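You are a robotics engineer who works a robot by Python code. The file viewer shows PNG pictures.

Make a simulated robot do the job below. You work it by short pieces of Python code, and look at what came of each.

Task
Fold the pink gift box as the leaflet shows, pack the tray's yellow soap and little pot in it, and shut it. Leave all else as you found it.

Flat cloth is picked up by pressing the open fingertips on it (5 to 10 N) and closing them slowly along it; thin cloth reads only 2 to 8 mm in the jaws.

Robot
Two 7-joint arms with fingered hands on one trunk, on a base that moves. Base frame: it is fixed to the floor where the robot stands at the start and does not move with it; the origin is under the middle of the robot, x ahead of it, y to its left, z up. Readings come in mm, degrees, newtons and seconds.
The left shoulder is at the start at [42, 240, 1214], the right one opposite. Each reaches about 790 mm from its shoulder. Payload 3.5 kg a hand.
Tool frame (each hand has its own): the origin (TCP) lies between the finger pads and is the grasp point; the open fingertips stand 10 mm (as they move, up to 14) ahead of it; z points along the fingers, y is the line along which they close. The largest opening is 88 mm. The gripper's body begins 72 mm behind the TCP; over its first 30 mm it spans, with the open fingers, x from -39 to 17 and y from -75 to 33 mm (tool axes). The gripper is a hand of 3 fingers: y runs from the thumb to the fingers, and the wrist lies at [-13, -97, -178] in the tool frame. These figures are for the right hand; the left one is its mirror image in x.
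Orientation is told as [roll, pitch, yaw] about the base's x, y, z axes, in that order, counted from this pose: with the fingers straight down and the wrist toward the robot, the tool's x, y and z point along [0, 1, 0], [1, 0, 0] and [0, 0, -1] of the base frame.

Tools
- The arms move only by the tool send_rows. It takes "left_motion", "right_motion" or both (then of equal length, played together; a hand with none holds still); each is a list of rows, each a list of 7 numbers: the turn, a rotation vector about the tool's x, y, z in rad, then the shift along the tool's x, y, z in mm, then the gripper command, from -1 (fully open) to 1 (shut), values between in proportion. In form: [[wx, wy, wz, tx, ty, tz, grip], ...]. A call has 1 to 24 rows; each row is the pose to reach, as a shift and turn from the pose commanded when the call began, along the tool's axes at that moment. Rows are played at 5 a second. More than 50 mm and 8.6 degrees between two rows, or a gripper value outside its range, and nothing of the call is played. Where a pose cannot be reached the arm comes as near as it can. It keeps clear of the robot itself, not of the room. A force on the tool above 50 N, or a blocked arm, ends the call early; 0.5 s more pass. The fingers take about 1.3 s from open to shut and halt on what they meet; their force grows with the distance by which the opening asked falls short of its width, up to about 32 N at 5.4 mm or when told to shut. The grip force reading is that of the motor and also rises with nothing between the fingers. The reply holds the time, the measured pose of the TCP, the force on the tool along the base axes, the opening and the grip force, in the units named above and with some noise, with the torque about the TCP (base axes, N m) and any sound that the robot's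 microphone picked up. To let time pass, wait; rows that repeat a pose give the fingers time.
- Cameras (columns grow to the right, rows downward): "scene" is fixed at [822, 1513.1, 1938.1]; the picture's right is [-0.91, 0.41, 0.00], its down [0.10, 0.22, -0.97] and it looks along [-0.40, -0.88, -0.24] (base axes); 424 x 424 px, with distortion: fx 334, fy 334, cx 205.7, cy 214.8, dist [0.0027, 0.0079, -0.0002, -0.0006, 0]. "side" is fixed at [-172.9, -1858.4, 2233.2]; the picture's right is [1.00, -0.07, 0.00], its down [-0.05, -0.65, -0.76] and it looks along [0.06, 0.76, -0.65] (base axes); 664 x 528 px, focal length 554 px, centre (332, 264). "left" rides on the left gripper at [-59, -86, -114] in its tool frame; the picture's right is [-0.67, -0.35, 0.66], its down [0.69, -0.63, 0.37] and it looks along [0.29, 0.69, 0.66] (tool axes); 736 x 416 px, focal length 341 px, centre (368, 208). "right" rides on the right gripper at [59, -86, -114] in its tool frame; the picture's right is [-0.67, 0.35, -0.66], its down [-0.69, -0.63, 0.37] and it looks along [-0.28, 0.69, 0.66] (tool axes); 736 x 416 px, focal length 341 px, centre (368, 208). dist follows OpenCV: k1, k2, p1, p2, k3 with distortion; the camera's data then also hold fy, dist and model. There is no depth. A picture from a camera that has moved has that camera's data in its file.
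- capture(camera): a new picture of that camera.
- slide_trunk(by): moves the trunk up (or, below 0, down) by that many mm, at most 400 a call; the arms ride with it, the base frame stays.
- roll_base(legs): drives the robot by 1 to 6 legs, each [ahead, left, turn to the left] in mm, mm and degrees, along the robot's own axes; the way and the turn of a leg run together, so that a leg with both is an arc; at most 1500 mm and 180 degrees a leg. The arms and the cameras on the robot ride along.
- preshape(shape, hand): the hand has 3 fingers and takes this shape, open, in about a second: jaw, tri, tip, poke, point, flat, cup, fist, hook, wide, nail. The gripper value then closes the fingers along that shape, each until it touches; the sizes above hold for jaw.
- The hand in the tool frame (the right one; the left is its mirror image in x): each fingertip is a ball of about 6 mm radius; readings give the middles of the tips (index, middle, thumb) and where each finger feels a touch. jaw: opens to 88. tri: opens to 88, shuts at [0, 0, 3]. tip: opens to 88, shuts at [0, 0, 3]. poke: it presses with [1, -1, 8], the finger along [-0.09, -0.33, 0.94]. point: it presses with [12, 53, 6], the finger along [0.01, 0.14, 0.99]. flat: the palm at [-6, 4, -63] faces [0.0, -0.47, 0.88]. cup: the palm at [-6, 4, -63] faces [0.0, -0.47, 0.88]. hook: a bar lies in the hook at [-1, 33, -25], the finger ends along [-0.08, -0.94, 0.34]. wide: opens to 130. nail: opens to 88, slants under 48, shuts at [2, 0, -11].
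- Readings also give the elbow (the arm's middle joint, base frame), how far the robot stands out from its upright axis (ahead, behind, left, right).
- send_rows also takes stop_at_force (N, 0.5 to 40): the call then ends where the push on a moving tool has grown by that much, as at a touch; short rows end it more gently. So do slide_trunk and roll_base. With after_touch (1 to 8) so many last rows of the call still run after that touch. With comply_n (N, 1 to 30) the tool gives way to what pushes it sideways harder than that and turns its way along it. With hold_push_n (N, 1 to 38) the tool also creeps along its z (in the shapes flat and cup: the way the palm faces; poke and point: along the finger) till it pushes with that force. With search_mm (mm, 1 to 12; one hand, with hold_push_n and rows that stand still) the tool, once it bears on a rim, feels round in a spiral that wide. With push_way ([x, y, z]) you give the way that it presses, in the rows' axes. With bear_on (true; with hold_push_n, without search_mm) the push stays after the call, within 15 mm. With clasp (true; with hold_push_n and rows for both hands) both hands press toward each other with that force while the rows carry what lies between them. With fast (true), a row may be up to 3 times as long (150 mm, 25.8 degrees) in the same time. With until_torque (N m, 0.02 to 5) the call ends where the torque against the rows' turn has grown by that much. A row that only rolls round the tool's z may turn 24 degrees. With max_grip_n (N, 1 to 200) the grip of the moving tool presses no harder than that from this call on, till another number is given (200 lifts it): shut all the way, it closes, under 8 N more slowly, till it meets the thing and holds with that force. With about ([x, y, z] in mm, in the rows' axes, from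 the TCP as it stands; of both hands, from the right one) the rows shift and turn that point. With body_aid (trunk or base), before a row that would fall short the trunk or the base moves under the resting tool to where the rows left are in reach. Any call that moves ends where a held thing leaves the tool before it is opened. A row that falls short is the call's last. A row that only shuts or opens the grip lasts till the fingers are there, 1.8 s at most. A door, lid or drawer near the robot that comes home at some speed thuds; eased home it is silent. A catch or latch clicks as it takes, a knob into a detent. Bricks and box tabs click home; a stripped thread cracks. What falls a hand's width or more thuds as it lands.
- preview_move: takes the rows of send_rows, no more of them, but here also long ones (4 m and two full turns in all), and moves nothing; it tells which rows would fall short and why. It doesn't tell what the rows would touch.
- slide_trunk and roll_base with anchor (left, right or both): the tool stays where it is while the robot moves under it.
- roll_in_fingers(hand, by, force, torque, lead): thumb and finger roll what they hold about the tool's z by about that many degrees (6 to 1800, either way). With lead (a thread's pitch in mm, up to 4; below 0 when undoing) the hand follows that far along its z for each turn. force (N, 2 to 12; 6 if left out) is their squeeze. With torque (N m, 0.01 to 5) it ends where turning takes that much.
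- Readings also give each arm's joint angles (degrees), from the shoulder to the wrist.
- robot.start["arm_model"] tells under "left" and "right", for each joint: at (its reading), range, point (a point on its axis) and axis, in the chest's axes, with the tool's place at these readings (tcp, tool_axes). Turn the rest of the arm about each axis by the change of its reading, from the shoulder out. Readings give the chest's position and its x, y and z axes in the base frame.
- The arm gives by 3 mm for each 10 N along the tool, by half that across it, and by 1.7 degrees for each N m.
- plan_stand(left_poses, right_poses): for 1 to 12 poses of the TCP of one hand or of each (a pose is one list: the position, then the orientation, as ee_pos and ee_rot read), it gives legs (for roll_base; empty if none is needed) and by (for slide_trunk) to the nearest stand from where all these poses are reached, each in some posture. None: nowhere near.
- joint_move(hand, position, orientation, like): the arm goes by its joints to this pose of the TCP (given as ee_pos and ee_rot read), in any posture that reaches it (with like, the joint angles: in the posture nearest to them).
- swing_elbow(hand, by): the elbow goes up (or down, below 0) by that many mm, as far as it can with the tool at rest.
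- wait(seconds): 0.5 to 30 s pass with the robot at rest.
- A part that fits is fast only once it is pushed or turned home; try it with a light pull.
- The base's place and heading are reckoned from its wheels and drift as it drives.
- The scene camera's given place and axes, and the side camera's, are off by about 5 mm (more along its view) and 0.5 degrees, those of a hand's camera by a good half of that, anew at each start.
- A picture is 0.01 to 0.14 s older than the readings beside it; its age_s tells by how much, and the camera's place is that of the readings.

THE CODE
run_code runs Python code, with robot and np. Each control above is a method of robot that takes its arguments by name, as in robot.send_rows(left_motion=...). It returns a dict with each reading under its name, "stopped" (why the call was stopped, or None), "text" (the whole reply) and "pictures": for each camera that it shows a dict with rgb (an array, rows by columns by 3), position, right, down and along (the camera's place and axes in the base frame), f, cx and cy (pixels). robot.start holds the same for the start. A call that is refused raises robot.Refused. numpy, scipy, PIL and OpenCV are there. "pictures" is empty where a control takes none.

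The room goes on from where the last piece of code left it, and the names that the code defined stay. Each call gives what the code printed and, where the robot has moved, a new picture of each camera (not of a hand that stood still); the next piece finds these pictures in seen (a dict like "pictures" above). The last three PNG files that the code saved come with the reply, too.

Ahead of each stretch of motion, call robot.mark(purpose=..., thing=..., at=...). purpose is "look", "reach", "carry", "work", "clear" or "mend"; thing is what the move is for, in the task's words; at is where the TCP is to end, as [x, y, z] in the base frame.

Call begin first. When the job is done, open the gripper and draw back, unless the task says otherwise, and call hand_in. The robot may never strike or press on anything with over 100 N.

Request:
begin()

```text
The code runs in /workdir/runs/start0.
clock: 0.0
left_ee_pos: [423.1, 97.2, 1017.9]
left_ee_rot: [0.0, 0.0, -0.1]
left_wrist_force: [-0.3, 0.2, 0.4]
left_torque: [0.01, -0.01, 0.01]
left_opening: 87.7
left_grip_force: 0.0
left_shape: jaw
left_fingertips: [[-4.7, 49.0, 2.6], [8.7, 49.9, 3.2], [-0.5, -49.5, 0.9]]
left_joint angles: [30.3, -8.5, -13.6, 127.8, 56.3, -162.7, 85.0]
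left_elbow: [184.7, 173.6, 955.4]
right_ee_pos: [404.2, -260.1, 966.6]
right_ee_rot: [0.1, 0.2, 0.0]
right_wrist_force: [0.3, 1.1, -1.7]
right_torque: [0.01, -0.01, -0.02]
right_opening: 87.4
right_grip_force: 0.0
right_shape: jaw
right_fingertips: [[5.0, 49.7, 1.9], [-8.1, 49.5, 3.3], [0.8, -50.3, 1.3]]
right_joint angles: [14.9, 9.1, 7.5, 134.9, 62.9, -139.1, 57.3]
right_elbow: [121.5, -285.2, 925.1]
trunk travel left (down, up): [-290.0, 165.0]
robot x, y, heading: [3.6, 1.7, 0.2]
stands out: [487.0, 230.0, 308.0, 339.0]
chest position: [-5.9, -1.5, 1215.1]
chest axes: [[0.9972, 0.0, -0.0752], [0.0, 1.0, 0.0006], [0.0752, -0.0006, 0.9972]]
at 0 s; pictures: scene, right, left, side
```

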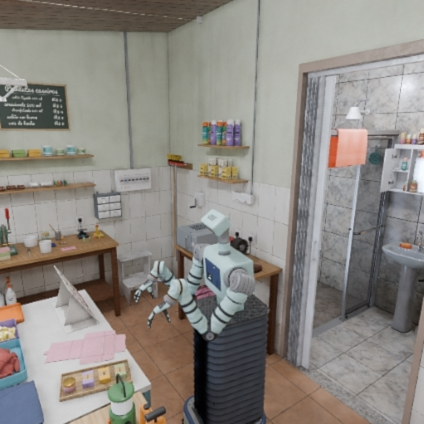

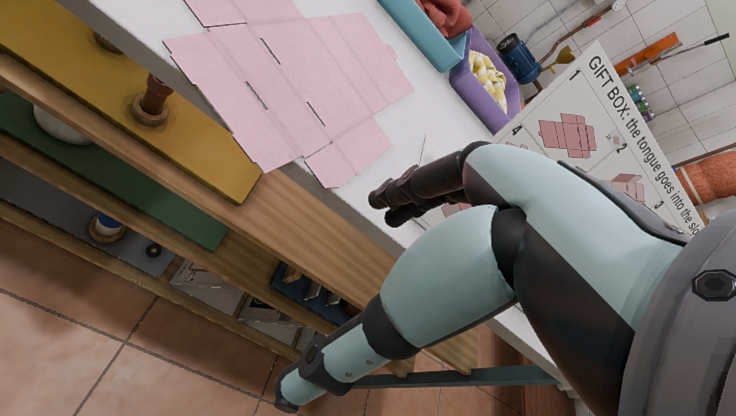

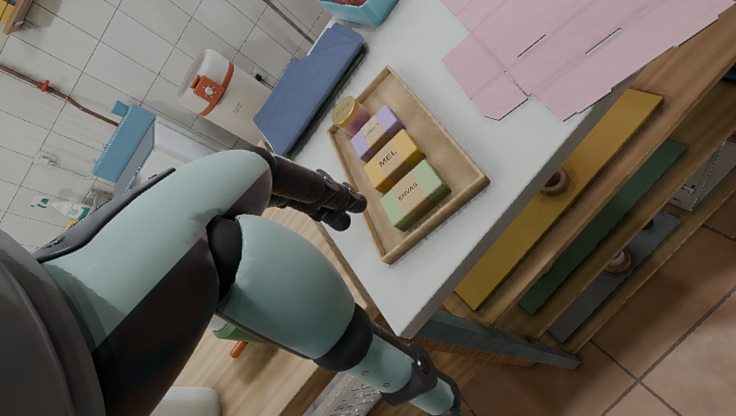

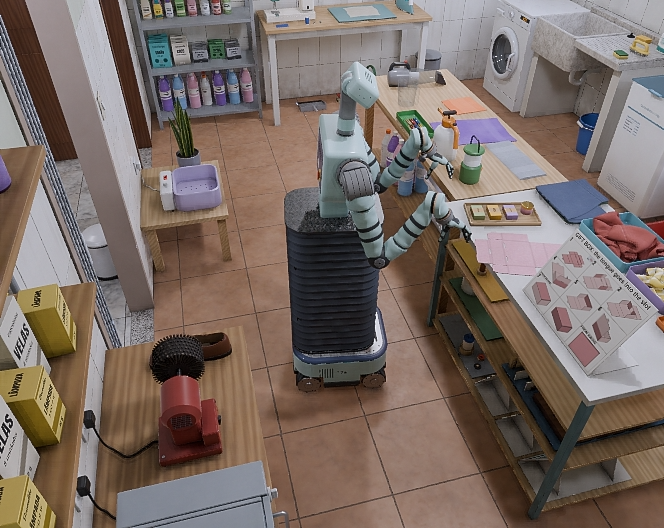

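```python
from PIL import Image
import cv2, json
S=robot.start
print(S.keys())
for k,p in S['pictures'].items():
    print(k,{a:(b if a!='rgb' else b.shape) for a,b in p.items()})
print(S['arm_model'])
def crop(p,box,s,name):
    im=Image.fromarray(p['rgb'] if isinstance(p,dict) else p).crop(box)
    im=im.resize((int(im.width*s),int(im.height*s)),Image.LANCZOS); im.save(name); return im
P=S['pictures']
crop(P['side'],(500,220,664,390),6,'a.png')
crop(P['right'],(400,20,736,290),4,'b.png')
crop(P['side'],(440,170,620,300),6,'c.png')
```

```text
dict_keys(['stopped', 'text', 'clock', 'left_ee_pos', 'left_ee_rot', 'left_wrist_force', 'left_torque', 'left_opening', 'left_grip_force', 'left_shape', 'left_fingertips', 'left_joint angles', 'left_elbow', 'right_ee_pos', 'right_ee_rot', 'right_wrist_force', 'right_torque', 'right_opening', 'right_grip_force', 'right_shape', 'right_fingertips', 'right_joint angles', 'right_elbow', 'trunk travel left (down, up)', 'robot x, y, heading', 'stands out', 'chest position', 'chest axes', 'pictures', 'arm_model'])
scene {'position': array([ 822. , 1513.1, 1938.1]), 'right': array([-0.91  ,  0.4146,  0.    ]), 'down': array([ 0.0998,  0.2189, -0.9706]), 'along': array([-0.4025, -0.8833, -0.2406]), 'f': 334.0, 'cx': 205.7, 'cy': 214.8, 'fy': 334.0, 'dist': array([ 0.0027,  0.0079, -0.0002, -0.0006,  0.    ]), 'model': 'radial', 'age_s': 0.066, 'rgb': (424, 424, 3)}
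right {'position': array([ 319.2, -200.9, 1079.5]), 'right': array([ 0.3491, -0.6714,  0.6536]), 'down': array([-0.6303, -0.6845, -0.3664]), 'along': array([ 0.6934, -0.284 , -0.6622]), 'f': 340.6, 'cx': 368.0, 'cy': 208.0, 'age_s': 0.022, 'rgb': (416, 736, 3)}
left {'position': array([ 337.2,   38.5, 1131.6]), 'right': array([-0.3482, -0.669 , -0.6566]), 'down': array([-0.6301,  0.6856, -0.3644]), 'along': array([ 0.694 ,  0.287 , -0.6603]), 'f': 340.6, 'cx': 368.0, 'cy': 208.0, 'age_s': 0.054, 'rgb': (416, 736, 3)}
side {'position': array([ -172.9, -1858.4,  2233.2]), 'right': array([ 0.9972, -0.075 ,  0.    ]), 'down': array([-0.0486, -0.6462, -0.7616]), 'along': array([ 0.0571,  0.7595, -0.648 ]), 'f': 554.4, 'cx': 332.0, 'cy': 264.0, 'age_s': 0.077, 'rgb': (528, 664, 3)}
{'left': {'at': [30.28, -8.53, -13.64, 127.82, 56.26, -162.72, 84.97], 'range': [[-66.0, 170.0], [-23.0, 147.0], [-147.0, 147.0], [2.0, 144.0], [-164.0, 164.0], [-164.0, 164.0], [-172.0, 172.0]], 'point': [[37.7, 173.8, 1.0], [47.7, 240.4, 3.5], [88.9, 223.6, -75.1], [207.7, 173.8, -244.4], [263.3, 146.4, -171.2], [329.8, 111.1, 8.0], [366.2, 111.0, -33.3]], 'axis': [[0.0005, -0.9555, -0.2949], [0.8627, -0.1487, 0.4834], [-0.4559, 0.1852, 0.8706], [-0.4162, -0.9089, -0.0246], [-0.342, 0.1816, -0.922], [-0.9779, -0.076, -0.1947], [-0.6609, 0.0004, 0.7505]], 'slides': [False, False, False, False, False, False, False], 'tcp': [440.0, 98.3, -161.9], 'tool_axes': [[0.0, 1.0, -0.0006], [0.9971, 0.0001, 0.0762], [0.0762, -0.0005, -0.9971]]}, 'right': {'at': [14.91, 9.11, 7.55, 134.89, 62.86, -139.15, 57.34], 'range': [[-66.0, 170.0], [-23.0, 147.0], [-147.0, 147.0], [2.0, 144.0], [-164.0, 164.0], [-164.0, 164.0], [-172.0, 172.0]], 'point': [[37.7, -172.3, 1.2], [42.8, -239.4, 1.9], [66.0, -252.9, -84.4], [147.8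, -285.9, -278.0], [218.5, -283.9, -213.1], [315.8, -270.9, -45.4], [352.1, -270.9, -86.7]], 'axis': [[-0.0006, -0.9552, 0.2961], [-0.9659, -0.0761, -0.2475], [0.2565, -0.1491, -0.955], [-0.0913, -0.9874, 0.1296], [0.5006, 0.067, 0.8631], [0.8777, -0.4672, 0.1067], [0.6608, -0.0006, -0.7506]], 'slides': [False, False, False, False, False, False, False], 'tcp': [425.9, -258.3, -215.3], 'tool_axes': [[0.0001, 1.0, -0.0007], [0.9971, 0.0, 0.076], [0.076, -0.0007, -0.9971]]}}
at 0 s; pictures: a.png, b.png, c.png
```

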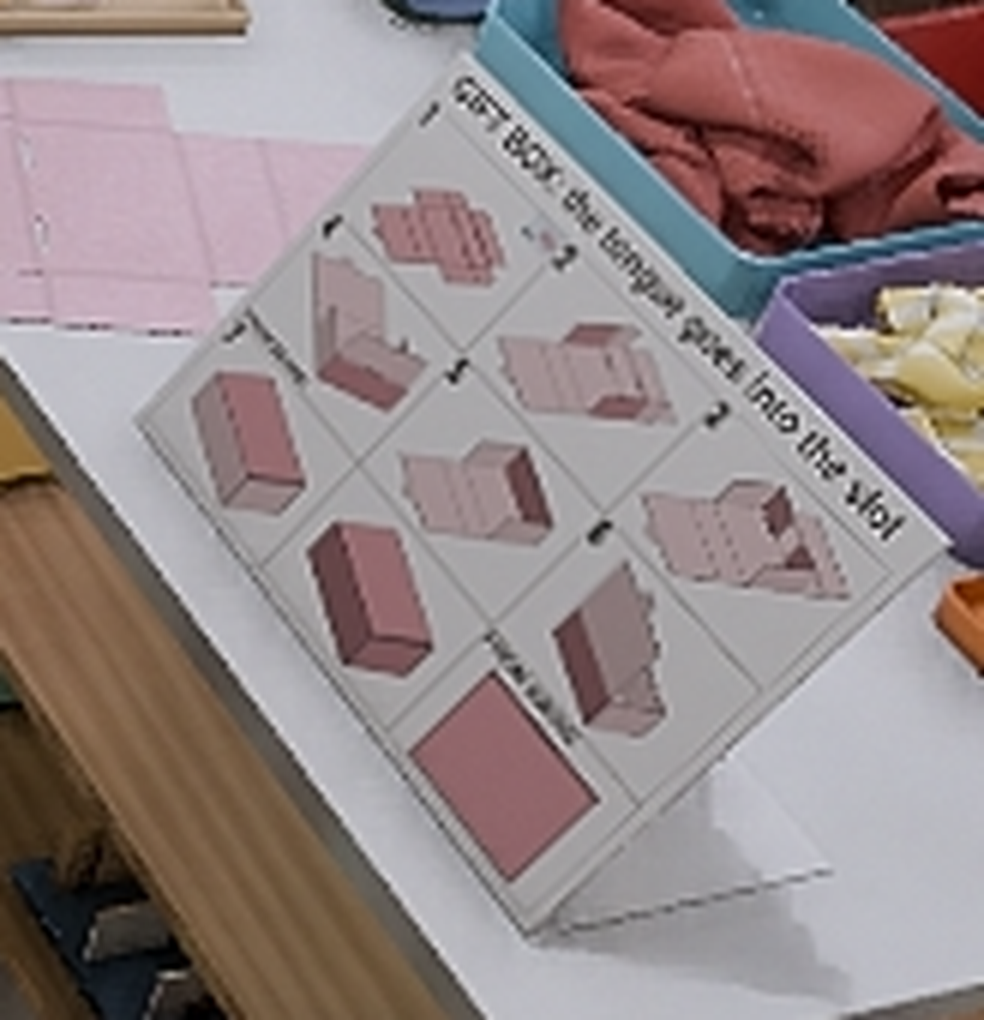

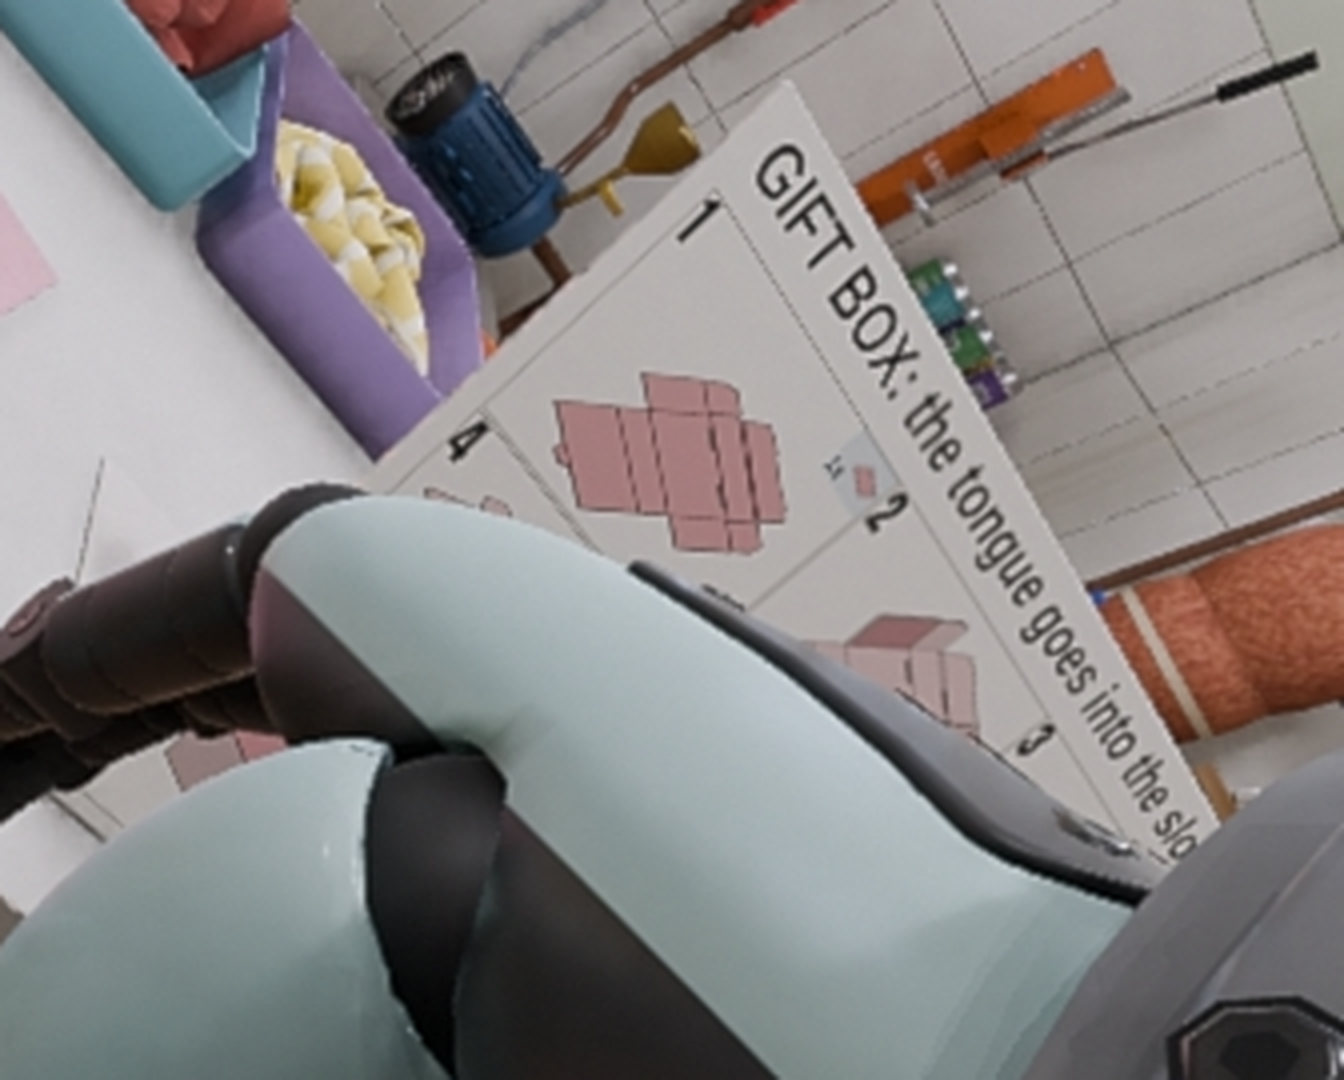

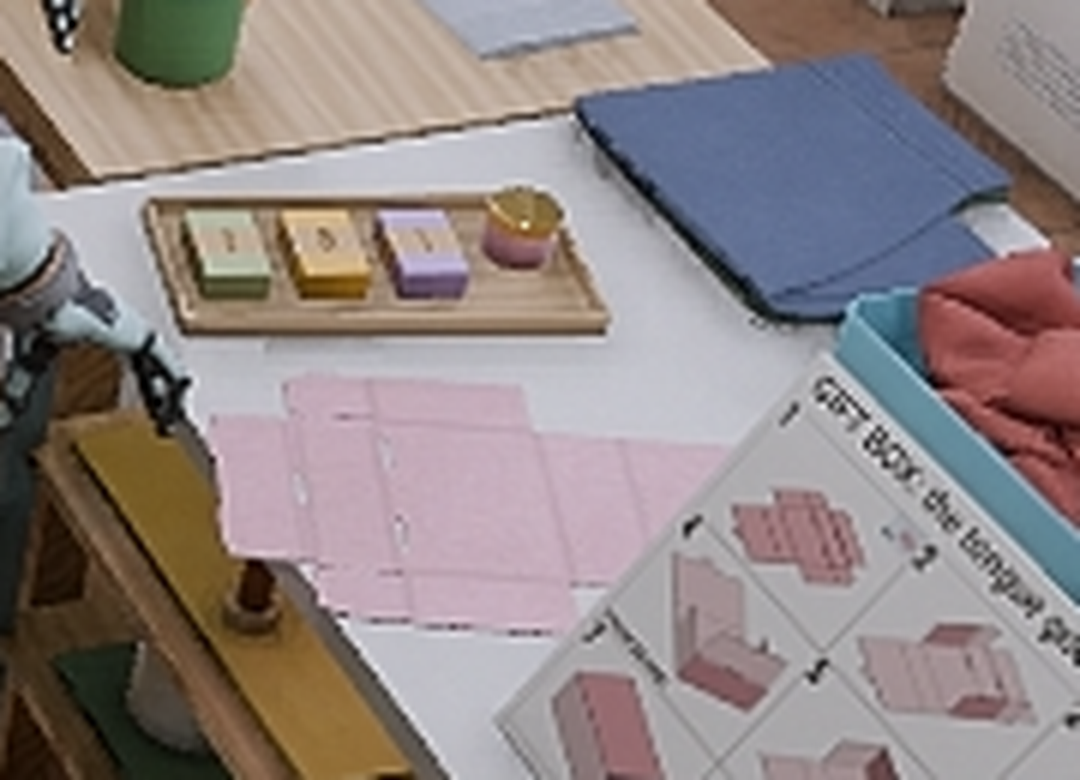

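```python
import time
def cap(c,n=1):
    ims=[]
    for i in range(n):
        r=robot.capture(camera=c); p=r['pictures'][c]; ims.append(p['rgb'].astype(np.float32))
    p=dict(p); p['rgb']=np.clip(np.mean(ims,0),0,255).astype(np.uint8); return p
t=time.time()
A={c:cap(c,6) for c in ['side','scene','left','right']}
print(time.time()-t)
src=np.float32([[500+465/6,220+52/6],[500+950/6,220+545/6],[500+530/6,220+935/6],[500+135/6,220+420/6]])-0.5
dst=np.float32([[0,0],[1100,0],[1100,1100],[0,1100]])
H=cv2.getPerspectiveTransform(src,dst)
Image.fromarray(cv2.warpPerspective(A['side']['rgb'],H,(1100,1100),flags=cv2.INTER_LANCZOS4)).save('a.png')
crop(A['right'],(140,0,440,210),4,'b.png')
crop(A['left'],(300,0,736,280),3,'c.png')
```

```text
27.800005197525024
at 0 s; pictures: a.png, b.png, c.png
```

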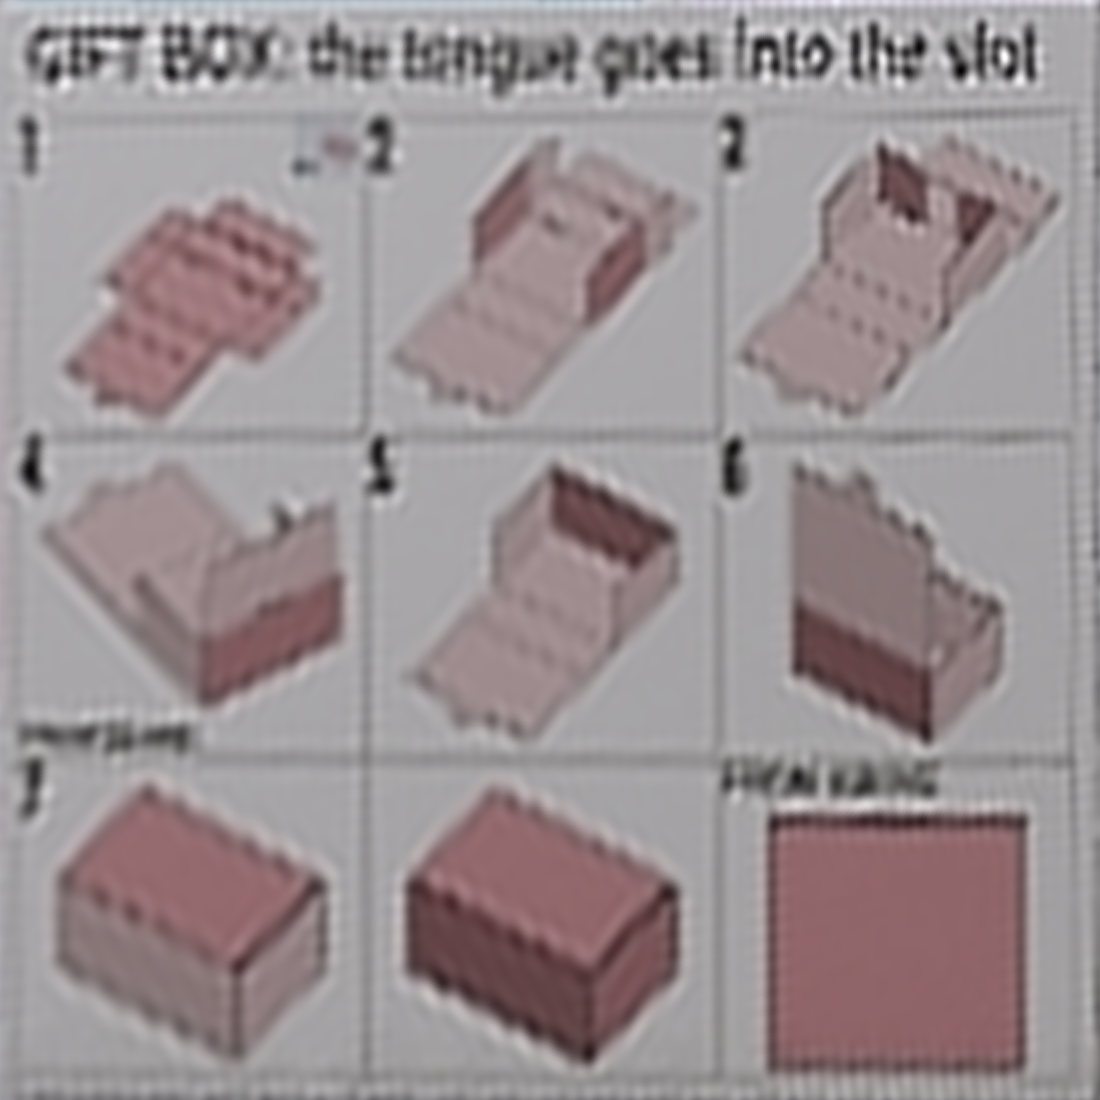

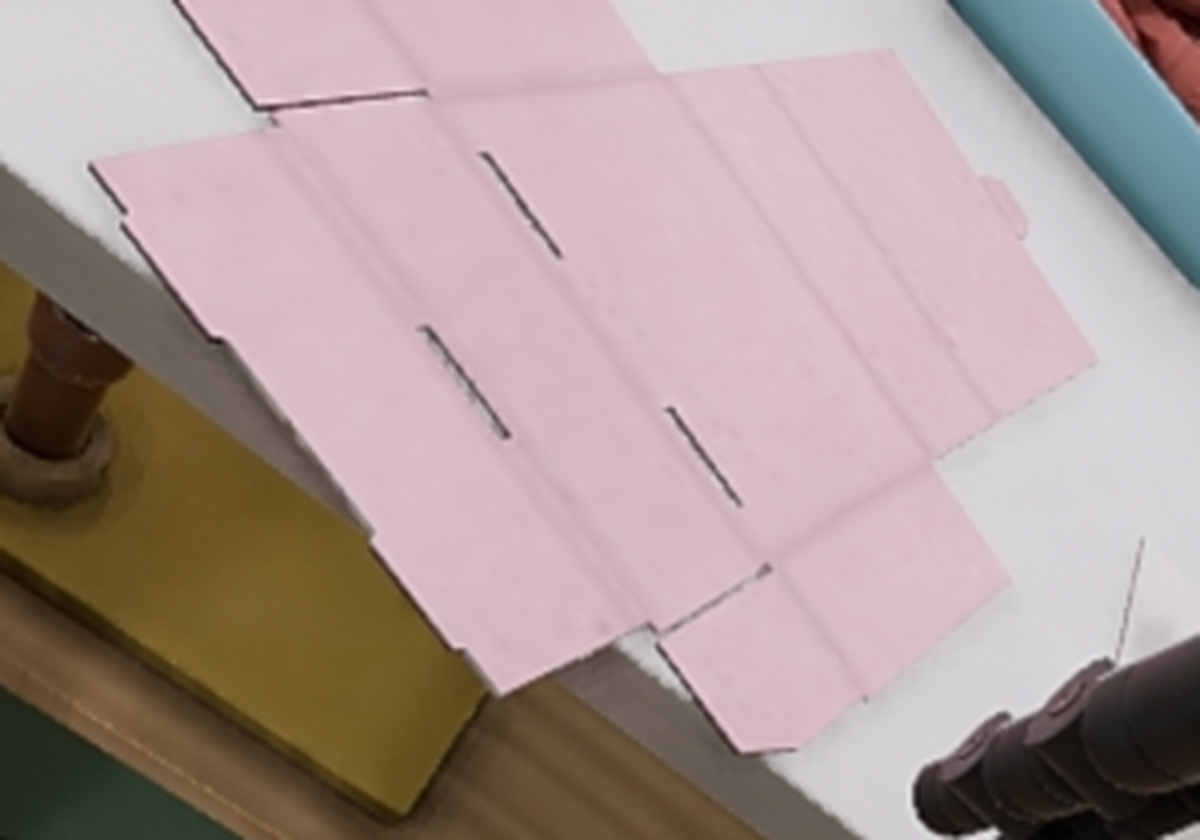

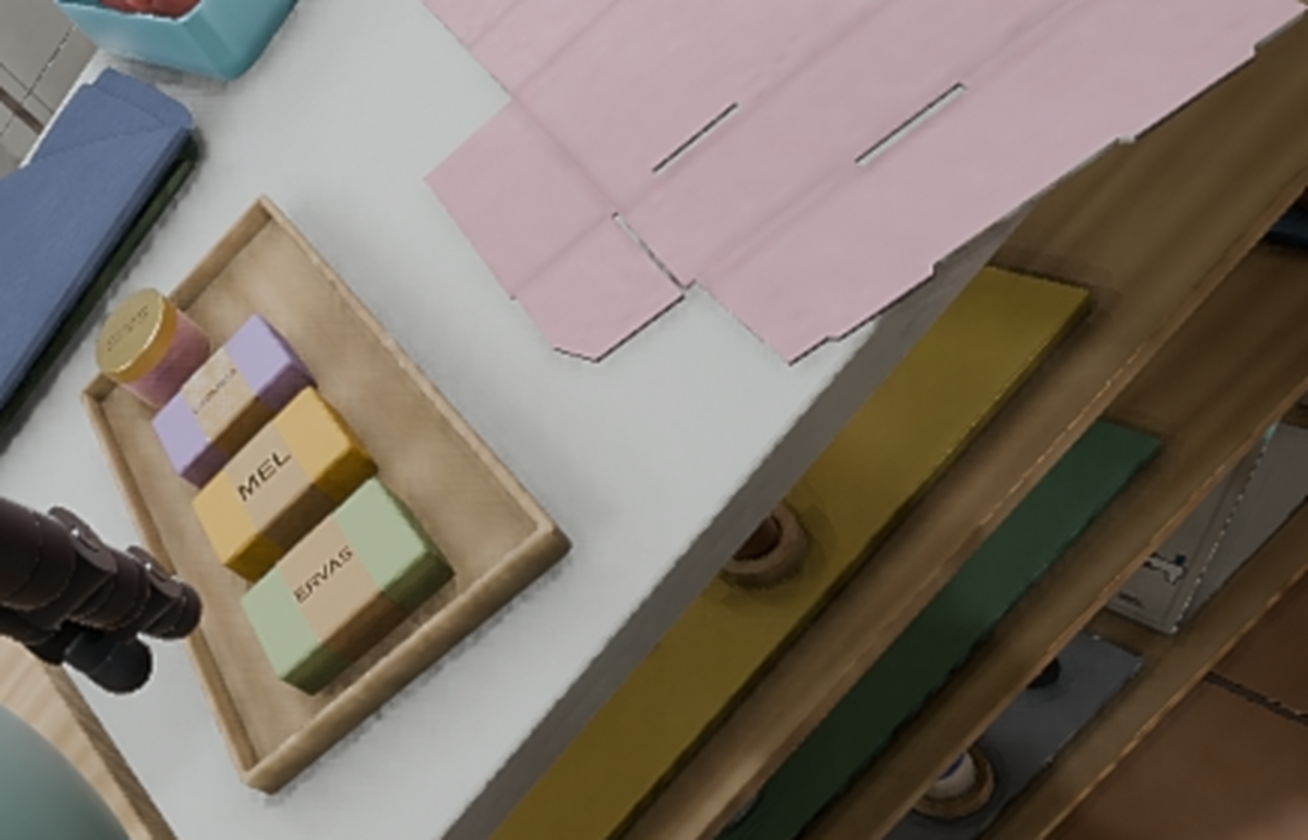

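```python
def ray(p,u,v):
    x=(u-p['cx'])/p['f']; y=(v-p['cy'])/p.get('fy',p['f'])
    if 'dist' in p:
        K=np.array([[p['f'],0,p['cx']],[0,p['fy'],p['cy']],[0,0,1]])
        x,y=cv2.undistortPoints(np.float64([[[u,v]]]),K,p['dist'])[0,0]
    d=p['along']+x*p['right']+y*p['down']; return p['position'],d/np.linalg.norm(d)
def onz(p,u,v,z):
    o,d=ray(p,u,v); return o+d*(z-o[2])/d[2]
def tri(*obs):
    M=np.zeros((3,3));b=np.zeros(3);rs=[]
    for p,u,v in obs:
        o,d=ray(p,u,v);Q=np.eye(3)-np.outer(d,d);M+=Q;b+=Q@o;rs.append((o,Q))
    X=np.linalg.solve(M,b); return X,[round(float(np.linalg.norm(Q@(X-o))),1) for o,Q in rs]
def proj(p,X):
    d=np.atleast_2d(np.array(X,float))-p['position']; z=d@p['along']
    return np.stack([p['cx']+p['f']*(d@p['right'])/z,p['cy']+p.get('fy',p['f'])*(d@p['down'])/z],-1)
np.set_printoptions(precision=1,suppress=True,linewidth=160)
Rr=lambda u,v:(A['right'],140+u/4,v/4)
Ll=lambda u,v:(A['left'],300+u/3,v/3)
prs=[((92,162),(791,360)),((257,105),(682,294)),((427,93),(617,213)),((484,154),(655,170)),((560,256),(737,104)),((424,327),(859,163)),((508,436),(963,87)),((660,73),(511,97)),((372,540),(1120,142)),((458,648),(1253,48))]
for a,b in prs: print(tri(Rr(*a),Ll(*b)))
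```

```text
(array([566.9, -57.3, 804. ]), [1.4, 1.4])
(array([623.2, -57.8, 802.5]), [1.2, 1.2])
(array([679.2, -71.4, 802.9]), [1.2, 1.2])
(array([681.1, -92.7, 802.2]), [0.8, 0.8])
(array([ 674.1, -127.6,  802.4]), [1.0, 1.0])
(array([ 610. , -124.2,  802.2]), [1.2, 1.2])
(array([ 602.7, -158.6,  802.6]), [1.5, 1.5])
(array([790.4, -94.2, 800.4]), [0.6, 0.6])
(array([ 547.4, -158. ,  799.6]), [0.8, 0.8])
(array([ 538.6, -190.1,  803.7]), [0.4, 0.4])
at 0 s; pictures: none, as the robot has not moved
```

```python
from PIL import ImageDraw
def ortho(p,z,x0,x1,y0,y1,s=2,grid=50,name=None):
    # up = +x, left = +y
    W=int((y1-y0)*s);Hh=int((x1-x0)*s)
    uu,vv=np.meshgrid(np.arange(W),np.arange(Hh))
    X=np.stack([x1-(vv+.5)/s,y1-(uu+.5)/s,np.full(uu.shape,z)],-1).reshape(-1,3)
    q=(proj(p,X)-0.5).astype(np.float32).reshape(Hh,W,2)
    im=Image.fromarray(cv2.remap(p['rgb'],q[...,0],q[...,1],cv2.INTER_CUBIC))
    d=ImageDraw.Draw(im)
    if grid:
        for x in range(int(np.ceil(x0/grid)*grid),int(x1),grid):
            d.line([(0,(x1-x)*s),(12,(x1-x)*s)],fill=(255,0,0)); d.text((14,(x1-x)*s-5),str(x),fill=(255,0,0))
            for y in range(int(np.ceil(y0/grid)*grid),int(y1),grid):
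                u,v=(y1-y)*s,(x1-x)*s; d.line([(u-3,v),(u+3,v)],fill=(0,0,255)); d.line([(u,v-3),(u,v+3)],fill=(0,0,255))
        for y in range(int(np.ceil(y0/grid)*grid),int(y1),grid):
            d.text(((y1-y)*s-10,2),str(y),fill=(255,0,0))
    if name: im.save(name)
    return im
ortho(A['right'],802,480,1050,-450,100,2,name='a.png')
ortho(A['left'],802,480,1050,-300,350,2,name='b.png')
ortho(A['side'],802,400,1200,-800,400,1,100,name='c.png');
```

```text
at 0 s; pictures: a.png, b.png, c.png
```

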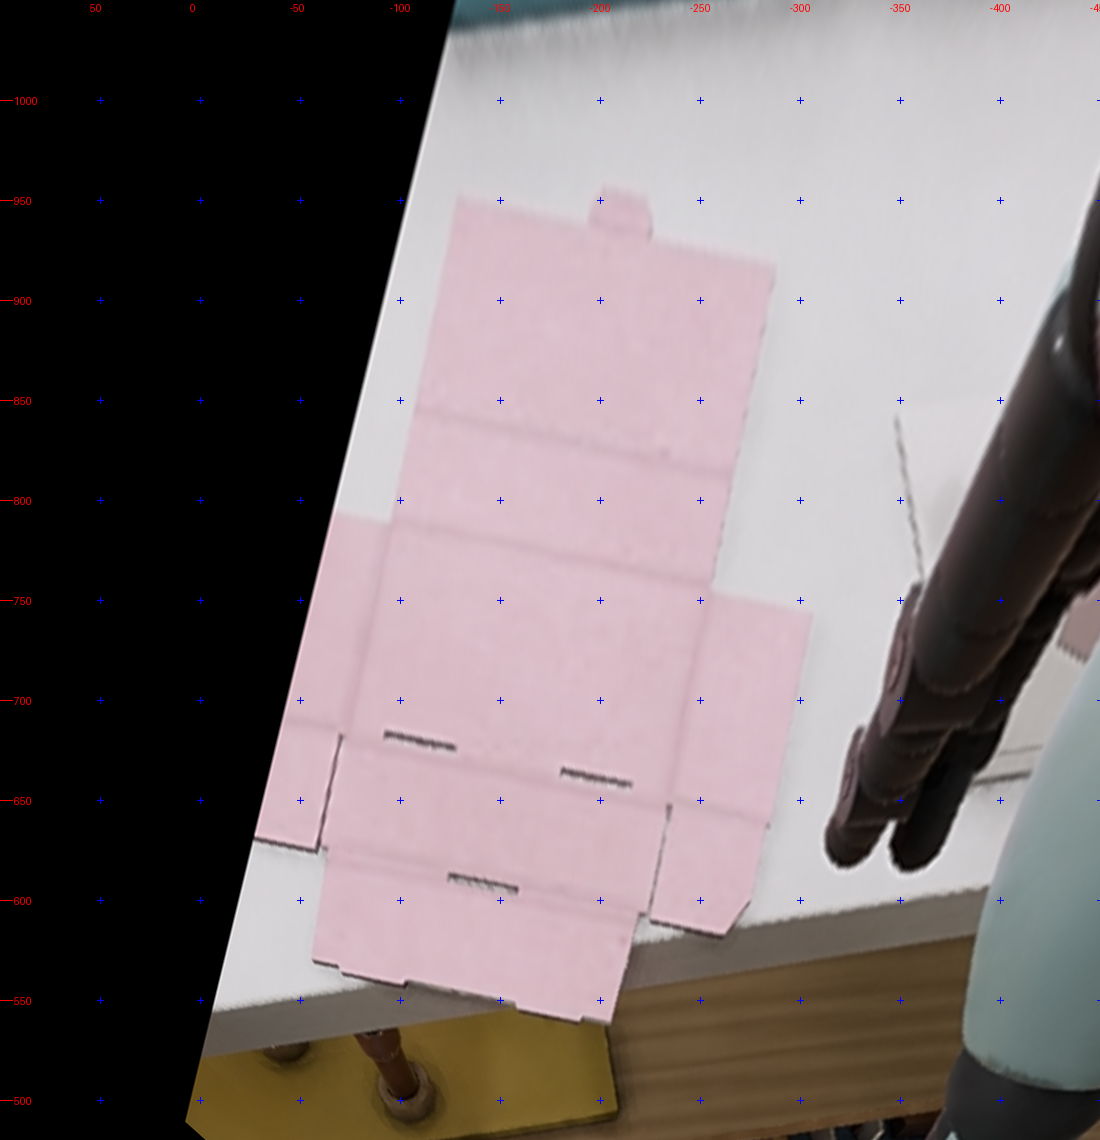

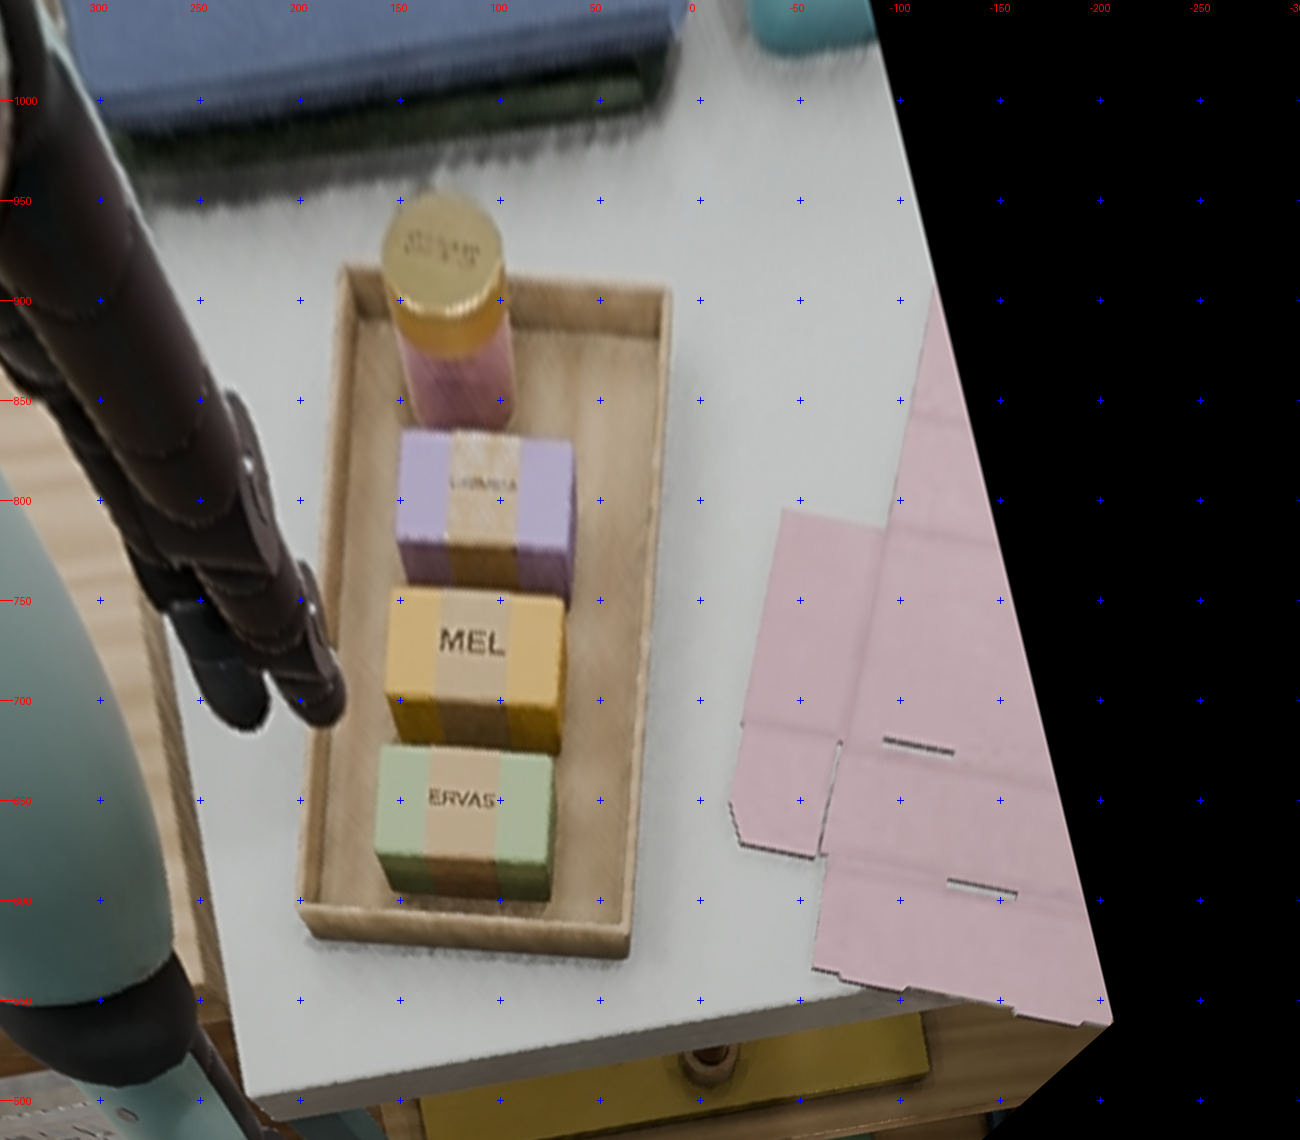

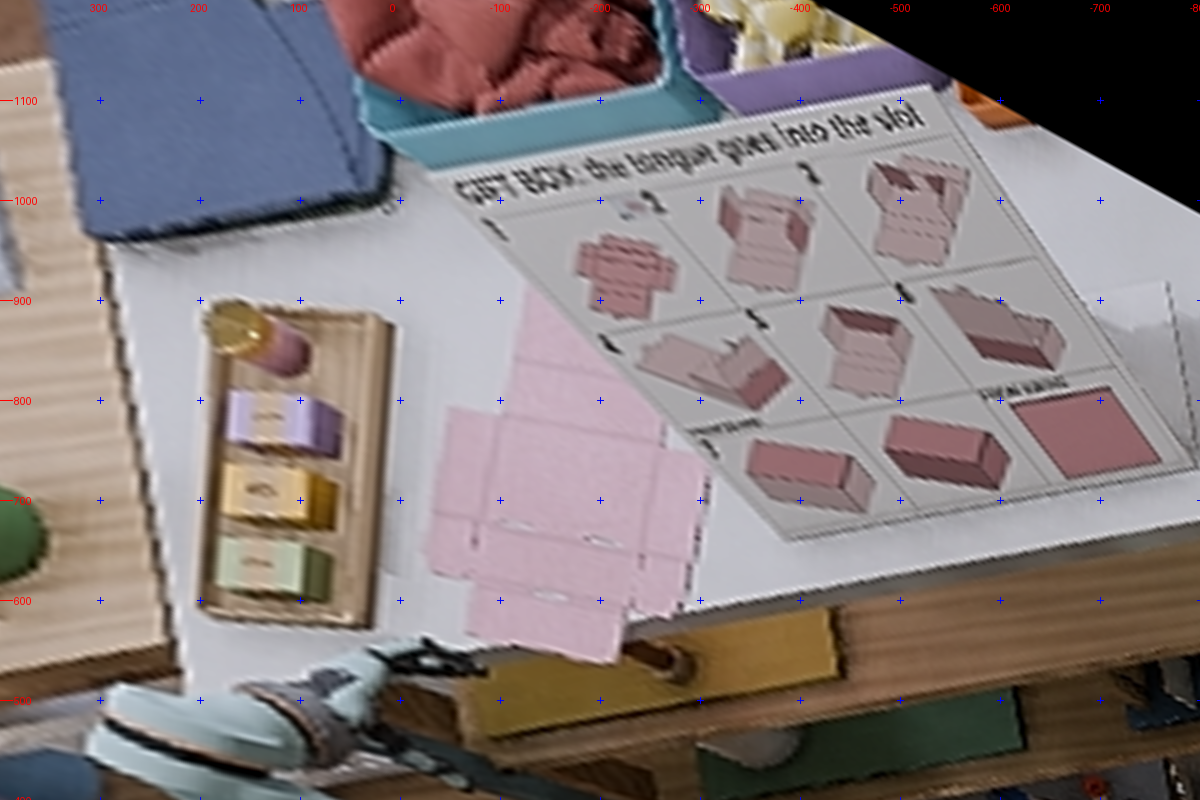

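```python
from scipy.spatial.transform import Rotation as Rot, Slerp
from scipy.optimize import least_squares
R0=np.array([[0,1,0],[1,0,0],[0,0,-1.]]).T
def Rof(e): return Rot.from_euler('xyz',e,degrees=True).as_matrix()@R0
def Eof(R): return Rot.from_matrix(R@R0.T).as_euler('xyz',degrees=True)
def Rz(a): return Rot.from_euler('z',a,degrees=True).as_matrix()
def Ry(a): return Rot.from_euler('y',a,degrees=True).as_matrix()
def Rx(a): return Rot.from_euler('x',a,degrees=True).as_matrix()
class Fr:
    def __init__(s,o,yaw): s.o=np.array(o,float); s.yaw=yaw; s.R=Rz(yaw)
    def w(s,p): return s.o+np.array(p,float)@s.R.T
    def l(s,p): return (np.array(p,float)-s.o)@s.R
def orthoF(p,F,z,x0,x1,y0,y1,s=3,grid=20,name=None):
    q=dict(p); q['position']=F.l(p['position'])
    for k in('right','down','along'): q[k]=p[k]@F.R
    return ortho(q,z,x0,x1,y0,y1,s,grid,name)
B=Fr([718.5,-164,800],-11.5)
orthoF(A['right'],B,2,-185,250,-150,150,3,name='a.png')
orthoF(A['left'],B,2,-185,100,-100,150,4,name='b.png')
# table edge
for nm,pts in (('left',[(410,336),(470,274),(560,158)]),):
    pass
for z in (800,):
    print([onz(A['left'],300+u/3,v/3,z) for u,v in [(440,840),(850,345)]],[onz(A['right'],140+u/4,v/4,z) for u,v in [(0,160),(150,262),(760,755),(865,838)]])
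# leaflet corners
print(tri((A['side'],500+465/6,220+52/6),(A['right'],400+790/4,20+78/4)))
print(onz(A['side'],500+135/6,220+420/6,800),onz(A['side'],500+530/6,220+935/6,800))
```

```text
[array([516.4, 142. , 800. ]), array([556.7, -71.3, 800. ])] [array([553.6, -47.9, 800. ]), array([562.7, -80.1, 800. ]), array([ 589.2, -267.6,  800. ]), array([ 595.5, -308.3,  800. ])]
(array([ 807.8, -358.2, 1062.7]), [1.0, 1.0])
[ 660.3 -383.9  800. ] [ 736.  -795.6  800. ]
at 0 s; pictures: a.png, b.png
```

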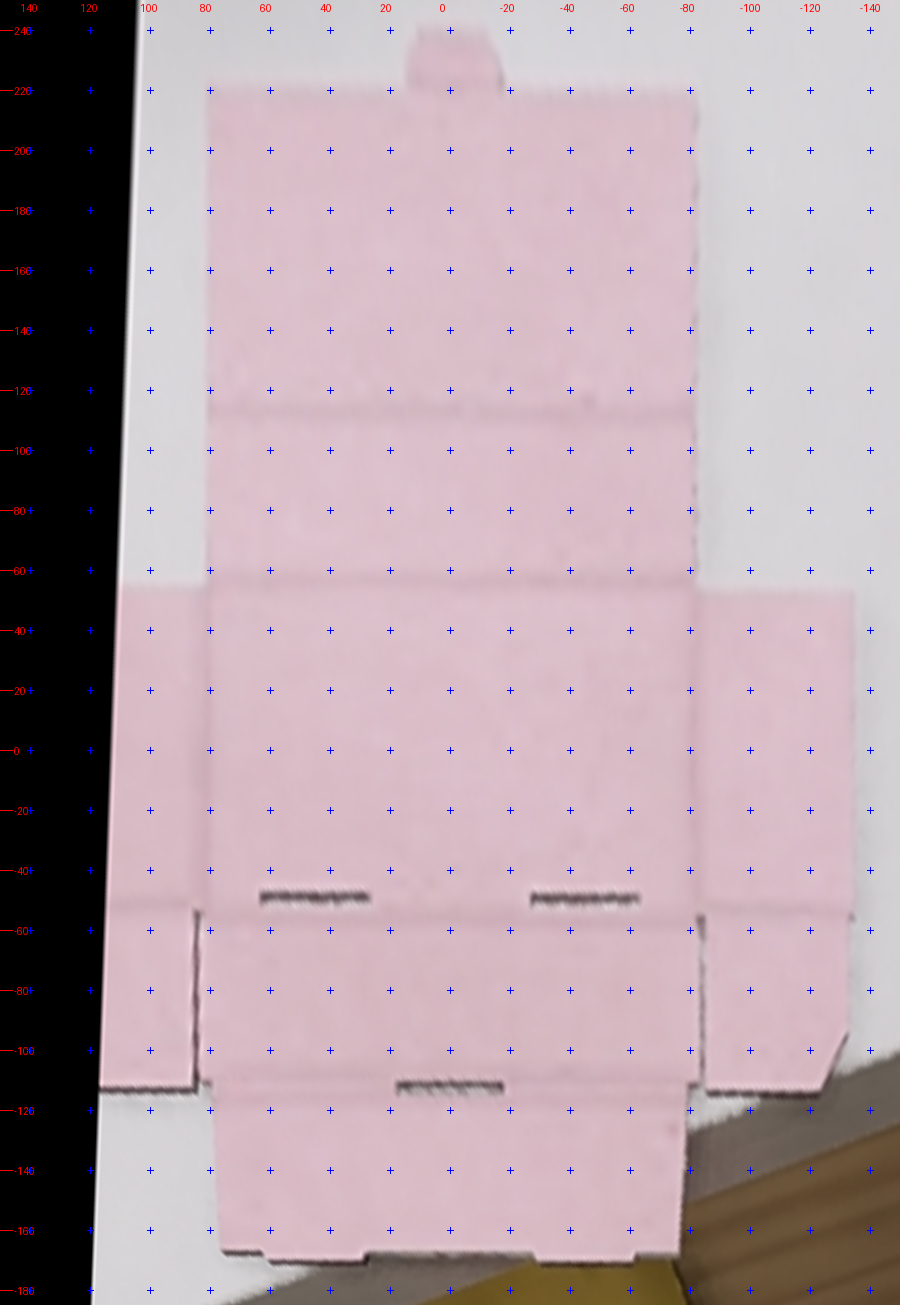

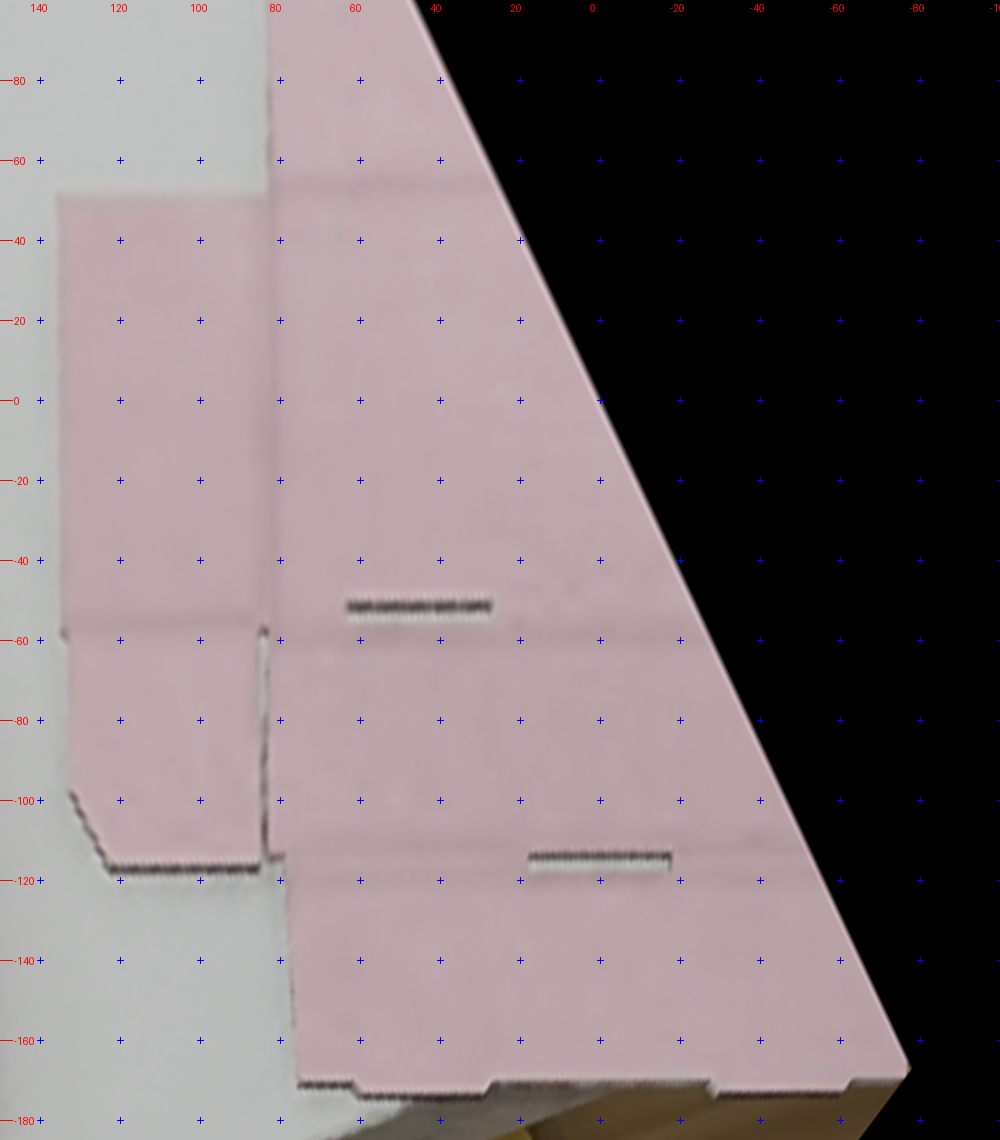

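```python
AM=S['arm_model']
def fk(h,q):
    m=AM[h]; R=np.eye(3); t=np.zeros(3); pts=[]
    for i in range(7):
        a=np.array(m['axis'][i]);a=a/np.linalg.norm(a); p=np.array(m['point'][i])
        pts.append(R@p+t)
        Ri=Rot.from_rotvec(a*np.radians(q[i]-m['at'][i])).as_matrix()
        t=R@(p-Ri@p)+t; R=R@Ri
    return R@np.array(m['tcp'])+t, R@np.array(m['tool_axes']).T, np.array(pts)
CH0=(np.array(S['chest position']),np.array(S['chest axes']).T)
def ik(h,p,R,q0=None,ch=None,w=0.02):
    ch=ch or CH0; pc=ch[1].T@(np.array(p)-ch[0]); Rc=ch[1].T@R
    m=AM[h]; lo,hi=np.array(m['range']).T; q0=np.array(m['at'] if q0 is None else q0,float)
    def f(q):
        a,b,_=fk(h,q); return np.r_[a-pc,300*Rot.from_matrix(b@Rc.T).as_rotvec(),w*(q-q0)]
    r=least_squares(f,np.clip(q0,lo+2.1,hi-2.1),bounds=(lo+2,hi-2),max_nfev=60)
    e=np.linalg.norm(r.fun[:6]); return r.x,e,fk(h,r.x)[2]@ch[1].T+ch[0]
TIP={'point':np.array([12,53,0.]),'poke':np.array([1,-1,2.])}
def mir(h,v): v=np.array(v,float); return v*[-1,1,1] if h=='left' else v
for dz in (0,-100):
  ch=(CH0[0]+[0,0,dz],CH0[1])
  print('dz',dz)
  for nm,tp,e in [('drag0',(650,-40,806),(0,0,20)),('drag0b',(650,-40,806),(0,-15,45)),('hold',(540,-20,806),(0,0,70)),('hold',(540,-20,806),(0,-15,80)),
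     ('under',(490,-125,790),(0,-45,45)),('under',(490,-125,790),(0,-45,70)),('under',(490,-125,790),(0,-60,45)),('up',(490,-60,845),(0,-30,60)),
     ('front',(420,0,790),(0,-60,30)),('front',(420,0,790),(0,-60,60)),('front2',(470,0,850),(0,-30,30))]:
    R=Rof(e); p=np.array(tp)-R@TIP['point']
    q,er,pts=ik('right',p,R,ch=ch); print(nm,e,'err %.1f'%er,q.round(),'elbow',pts[3].round(),'wr',pts[5].round())
```

```text
dz 0
drag0 (0, 0, 20) err 0.0 [ 44.   5. -17.  58.  32. -66.  23.] elbow [ 253. -225.  997.] wr [ 518. -115.  984.]
drag0b (0, -15, 45) err 0.1 [ 44.   3.   3.  46.  60. -54. -42.] elbow [ 253. -227.  998.] wr [ 533. -192.  939.]
hold (0, 0, 70) err 0.0 [ 38.   2.  -1.  65.  64. -92. -32.] elbow [ 230. -225.  978.] wr [ 512. -169.  984.]
hold (0, -15, 80) err 0.1 [ 43.   0.  15.  48.  75. -93. -60.] elbow [ 249. -219.  995.] wr [ 531. -212.  939.]
under (0, -45, 45) err 0.1 [ 15. -12.  39.  71.  95. -85. -82.] elbow [ 107. -190.  924.] wr [ 344. -306.  810.]
under (0, -45, 70) err 0.1 [  35.    3.   47.   38.   97. -110.  -82.] elbow [ 210. -258.  964.] wr [ 434. -351.  810.]
under (0, -60, 45) err 0.1 [ 22.  -8.  47.  48. 114. -95. -98.] elbow [ 143. -213.  931.] wr [ 346. -304.  749.]
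up (0, -30, 60) err 0.0 [ 17. -10.  21.  87.  80. -94. -51.] elbow [ 123. -193.  928.] wr [ 402. -262.  924.]
front (0, -60, 30) err 0.1 [ -0.   6. -33.  69.  -5.  41. -13.] elbow [  31. -259.  911.] wr [ 234. -136.  749.]
front (0, -60, 60) err 0.1 [ 16. -18.  37.  54. 109. -99. -95.] elbow [ 111. -161.  931.] wr [ 327. -211.  749.]
front2 (0, -30, 30) err 0.0 [  3.  12. -31. 106.  12. -37.  17.] elbow [  52. -287.  915.] wr [ 293. -131.  929.]
dz -100
drag0 (0, 0, 20) err 0.0 [ 47.   5. -13.  73.  40. -88.  31.] elbow [ 264. -228.  909.] wr [ 518. -115.  984.]
drag0b (0, -15, 45) err 0.0 [ 43.   5.   2.  67.  58. -73. -19.] elbow [ 252. -235.  896.] wr [ 533. -192.  939.]
hold (0, 0, 70) err 0.0 [  42.    1.    2.   79.   72. -114.  -14.] elbow [ 245. -220.  891.] wr [ 512. -169.  984.]
hold (0, -15, 80) err 0.0 [  43.   -1.   15.   68.   81. -112.  -36.] elbow [ 247. -211.  894.] wr [ 531. -212.  939.]
under (0, -45, 45) err 0.0 [ 12. -16.  34.  96.  90. -91. -59.] elbow [  92. -168.  825.] wr [ 344. -306.  810.]
under (0, -45, 70) err 0.0 [  31.   -6.   46.   72.  105. -125.  -50.] elbow [ 186. -213.  850.] wr [ 434. -351.  810.]
under (0, -60, 45) err 0.0 [ 16. -18.  43.  82. 107. -95. -74.] elbow [ 109. -163.  830.] wr [ 346. -304.  749.]
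up (0, -30, 60) err 0.0 [  20.   -9.   18.  103.   83. -106.  -29.] elbow [ 138. -196.  832.] wr [ 402. -262.  924.]
front (0, -60, 30) err 0.0 [ -7.  10. -32.  97.   0.  17.  -6.] elbow [  -7. -277.  816.] wr [ 234. -136.  749.]
front (0, -60, 60) err 0.0 [  5. -21.  21.  86. 107. -93. -75.] elbow [  60. -142.  829.] wr [ 327. -211.  749.]
front2 (0, -30, 30) err 0.0 [  8.  12. -29. 122.  21. -61.  25.] elbow [  80. -288.  818.] wr [ 293. -131.  929.]
at 0 s; pictures: none, as the robot has not moved
```

```python
def profile(p,r,h,x=0,name=None,s=5):
    R=Rof(r[h+'_ee_rot']); o=np.array(r[h+'_ee_pos'])
    y0,y1,z0,z1=-100,100,-120,25
    uu,vv=np.meshgrid(np.arange((y1-y0)*s),np.arange((z1-z0)*s))
    X=np.stack([np.full(uu.shape,x),y0+(uu+.5)/s,z0+(vv+.5)/s],-1).reshape(-1,3)@R.T+o
    q=(proj(p,X)-.5).astype(np.float32); q[((X-p['position'])@p['along'])<5]=-10
    q=q.reshape(*uu.shape,2)
    im=Image.fromarray(cv2.remap(p['rgb'],q[...,0],q[...,1],cv2.INTER_CUBIC)); d=ImageDraw.Draw(im)
    for y in range(y0,y1,20):
        d.text(((y-y0)*s,2),str(y),fill='red')
        for z in range(z0,z1,20):
            u,v=(y-y0)*s,(z-z0)*s; d.line([(u-3,v),(u+3,v)],fill='red'); d.line([(u,v-3),(u,v+3)],fill='red'); d.text((2,v),str(z),fill='red')
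    for t in r[h+'_fingertips']:
        u,v=(t[1]-y0)*s,(t[2]-z0)*s; d.ellipse([u-6*s,v-6*s,u+6*s,v+6*s],outline='yellow')
    if name: im.save(name)
profile(A['right'],S,'right',2,'a.png')
print('small table corner',onz(A['side'],243,328,750),onz(A['side'],243,328,850),'base corners',onz(A['side'],293,385,0),onz(A['side'],388,385,0))
crop(A['scene'],(100,190,330,424),4,'b.png');
```

```text
small table corner [-391.8 -453.8  750. ] [-377.  -548.5  850. ] base corners [-237.8 -147.6    0. ] [ 230.9 -182.9    0. ]
at 0 s; pictures: a.png, b.png
```

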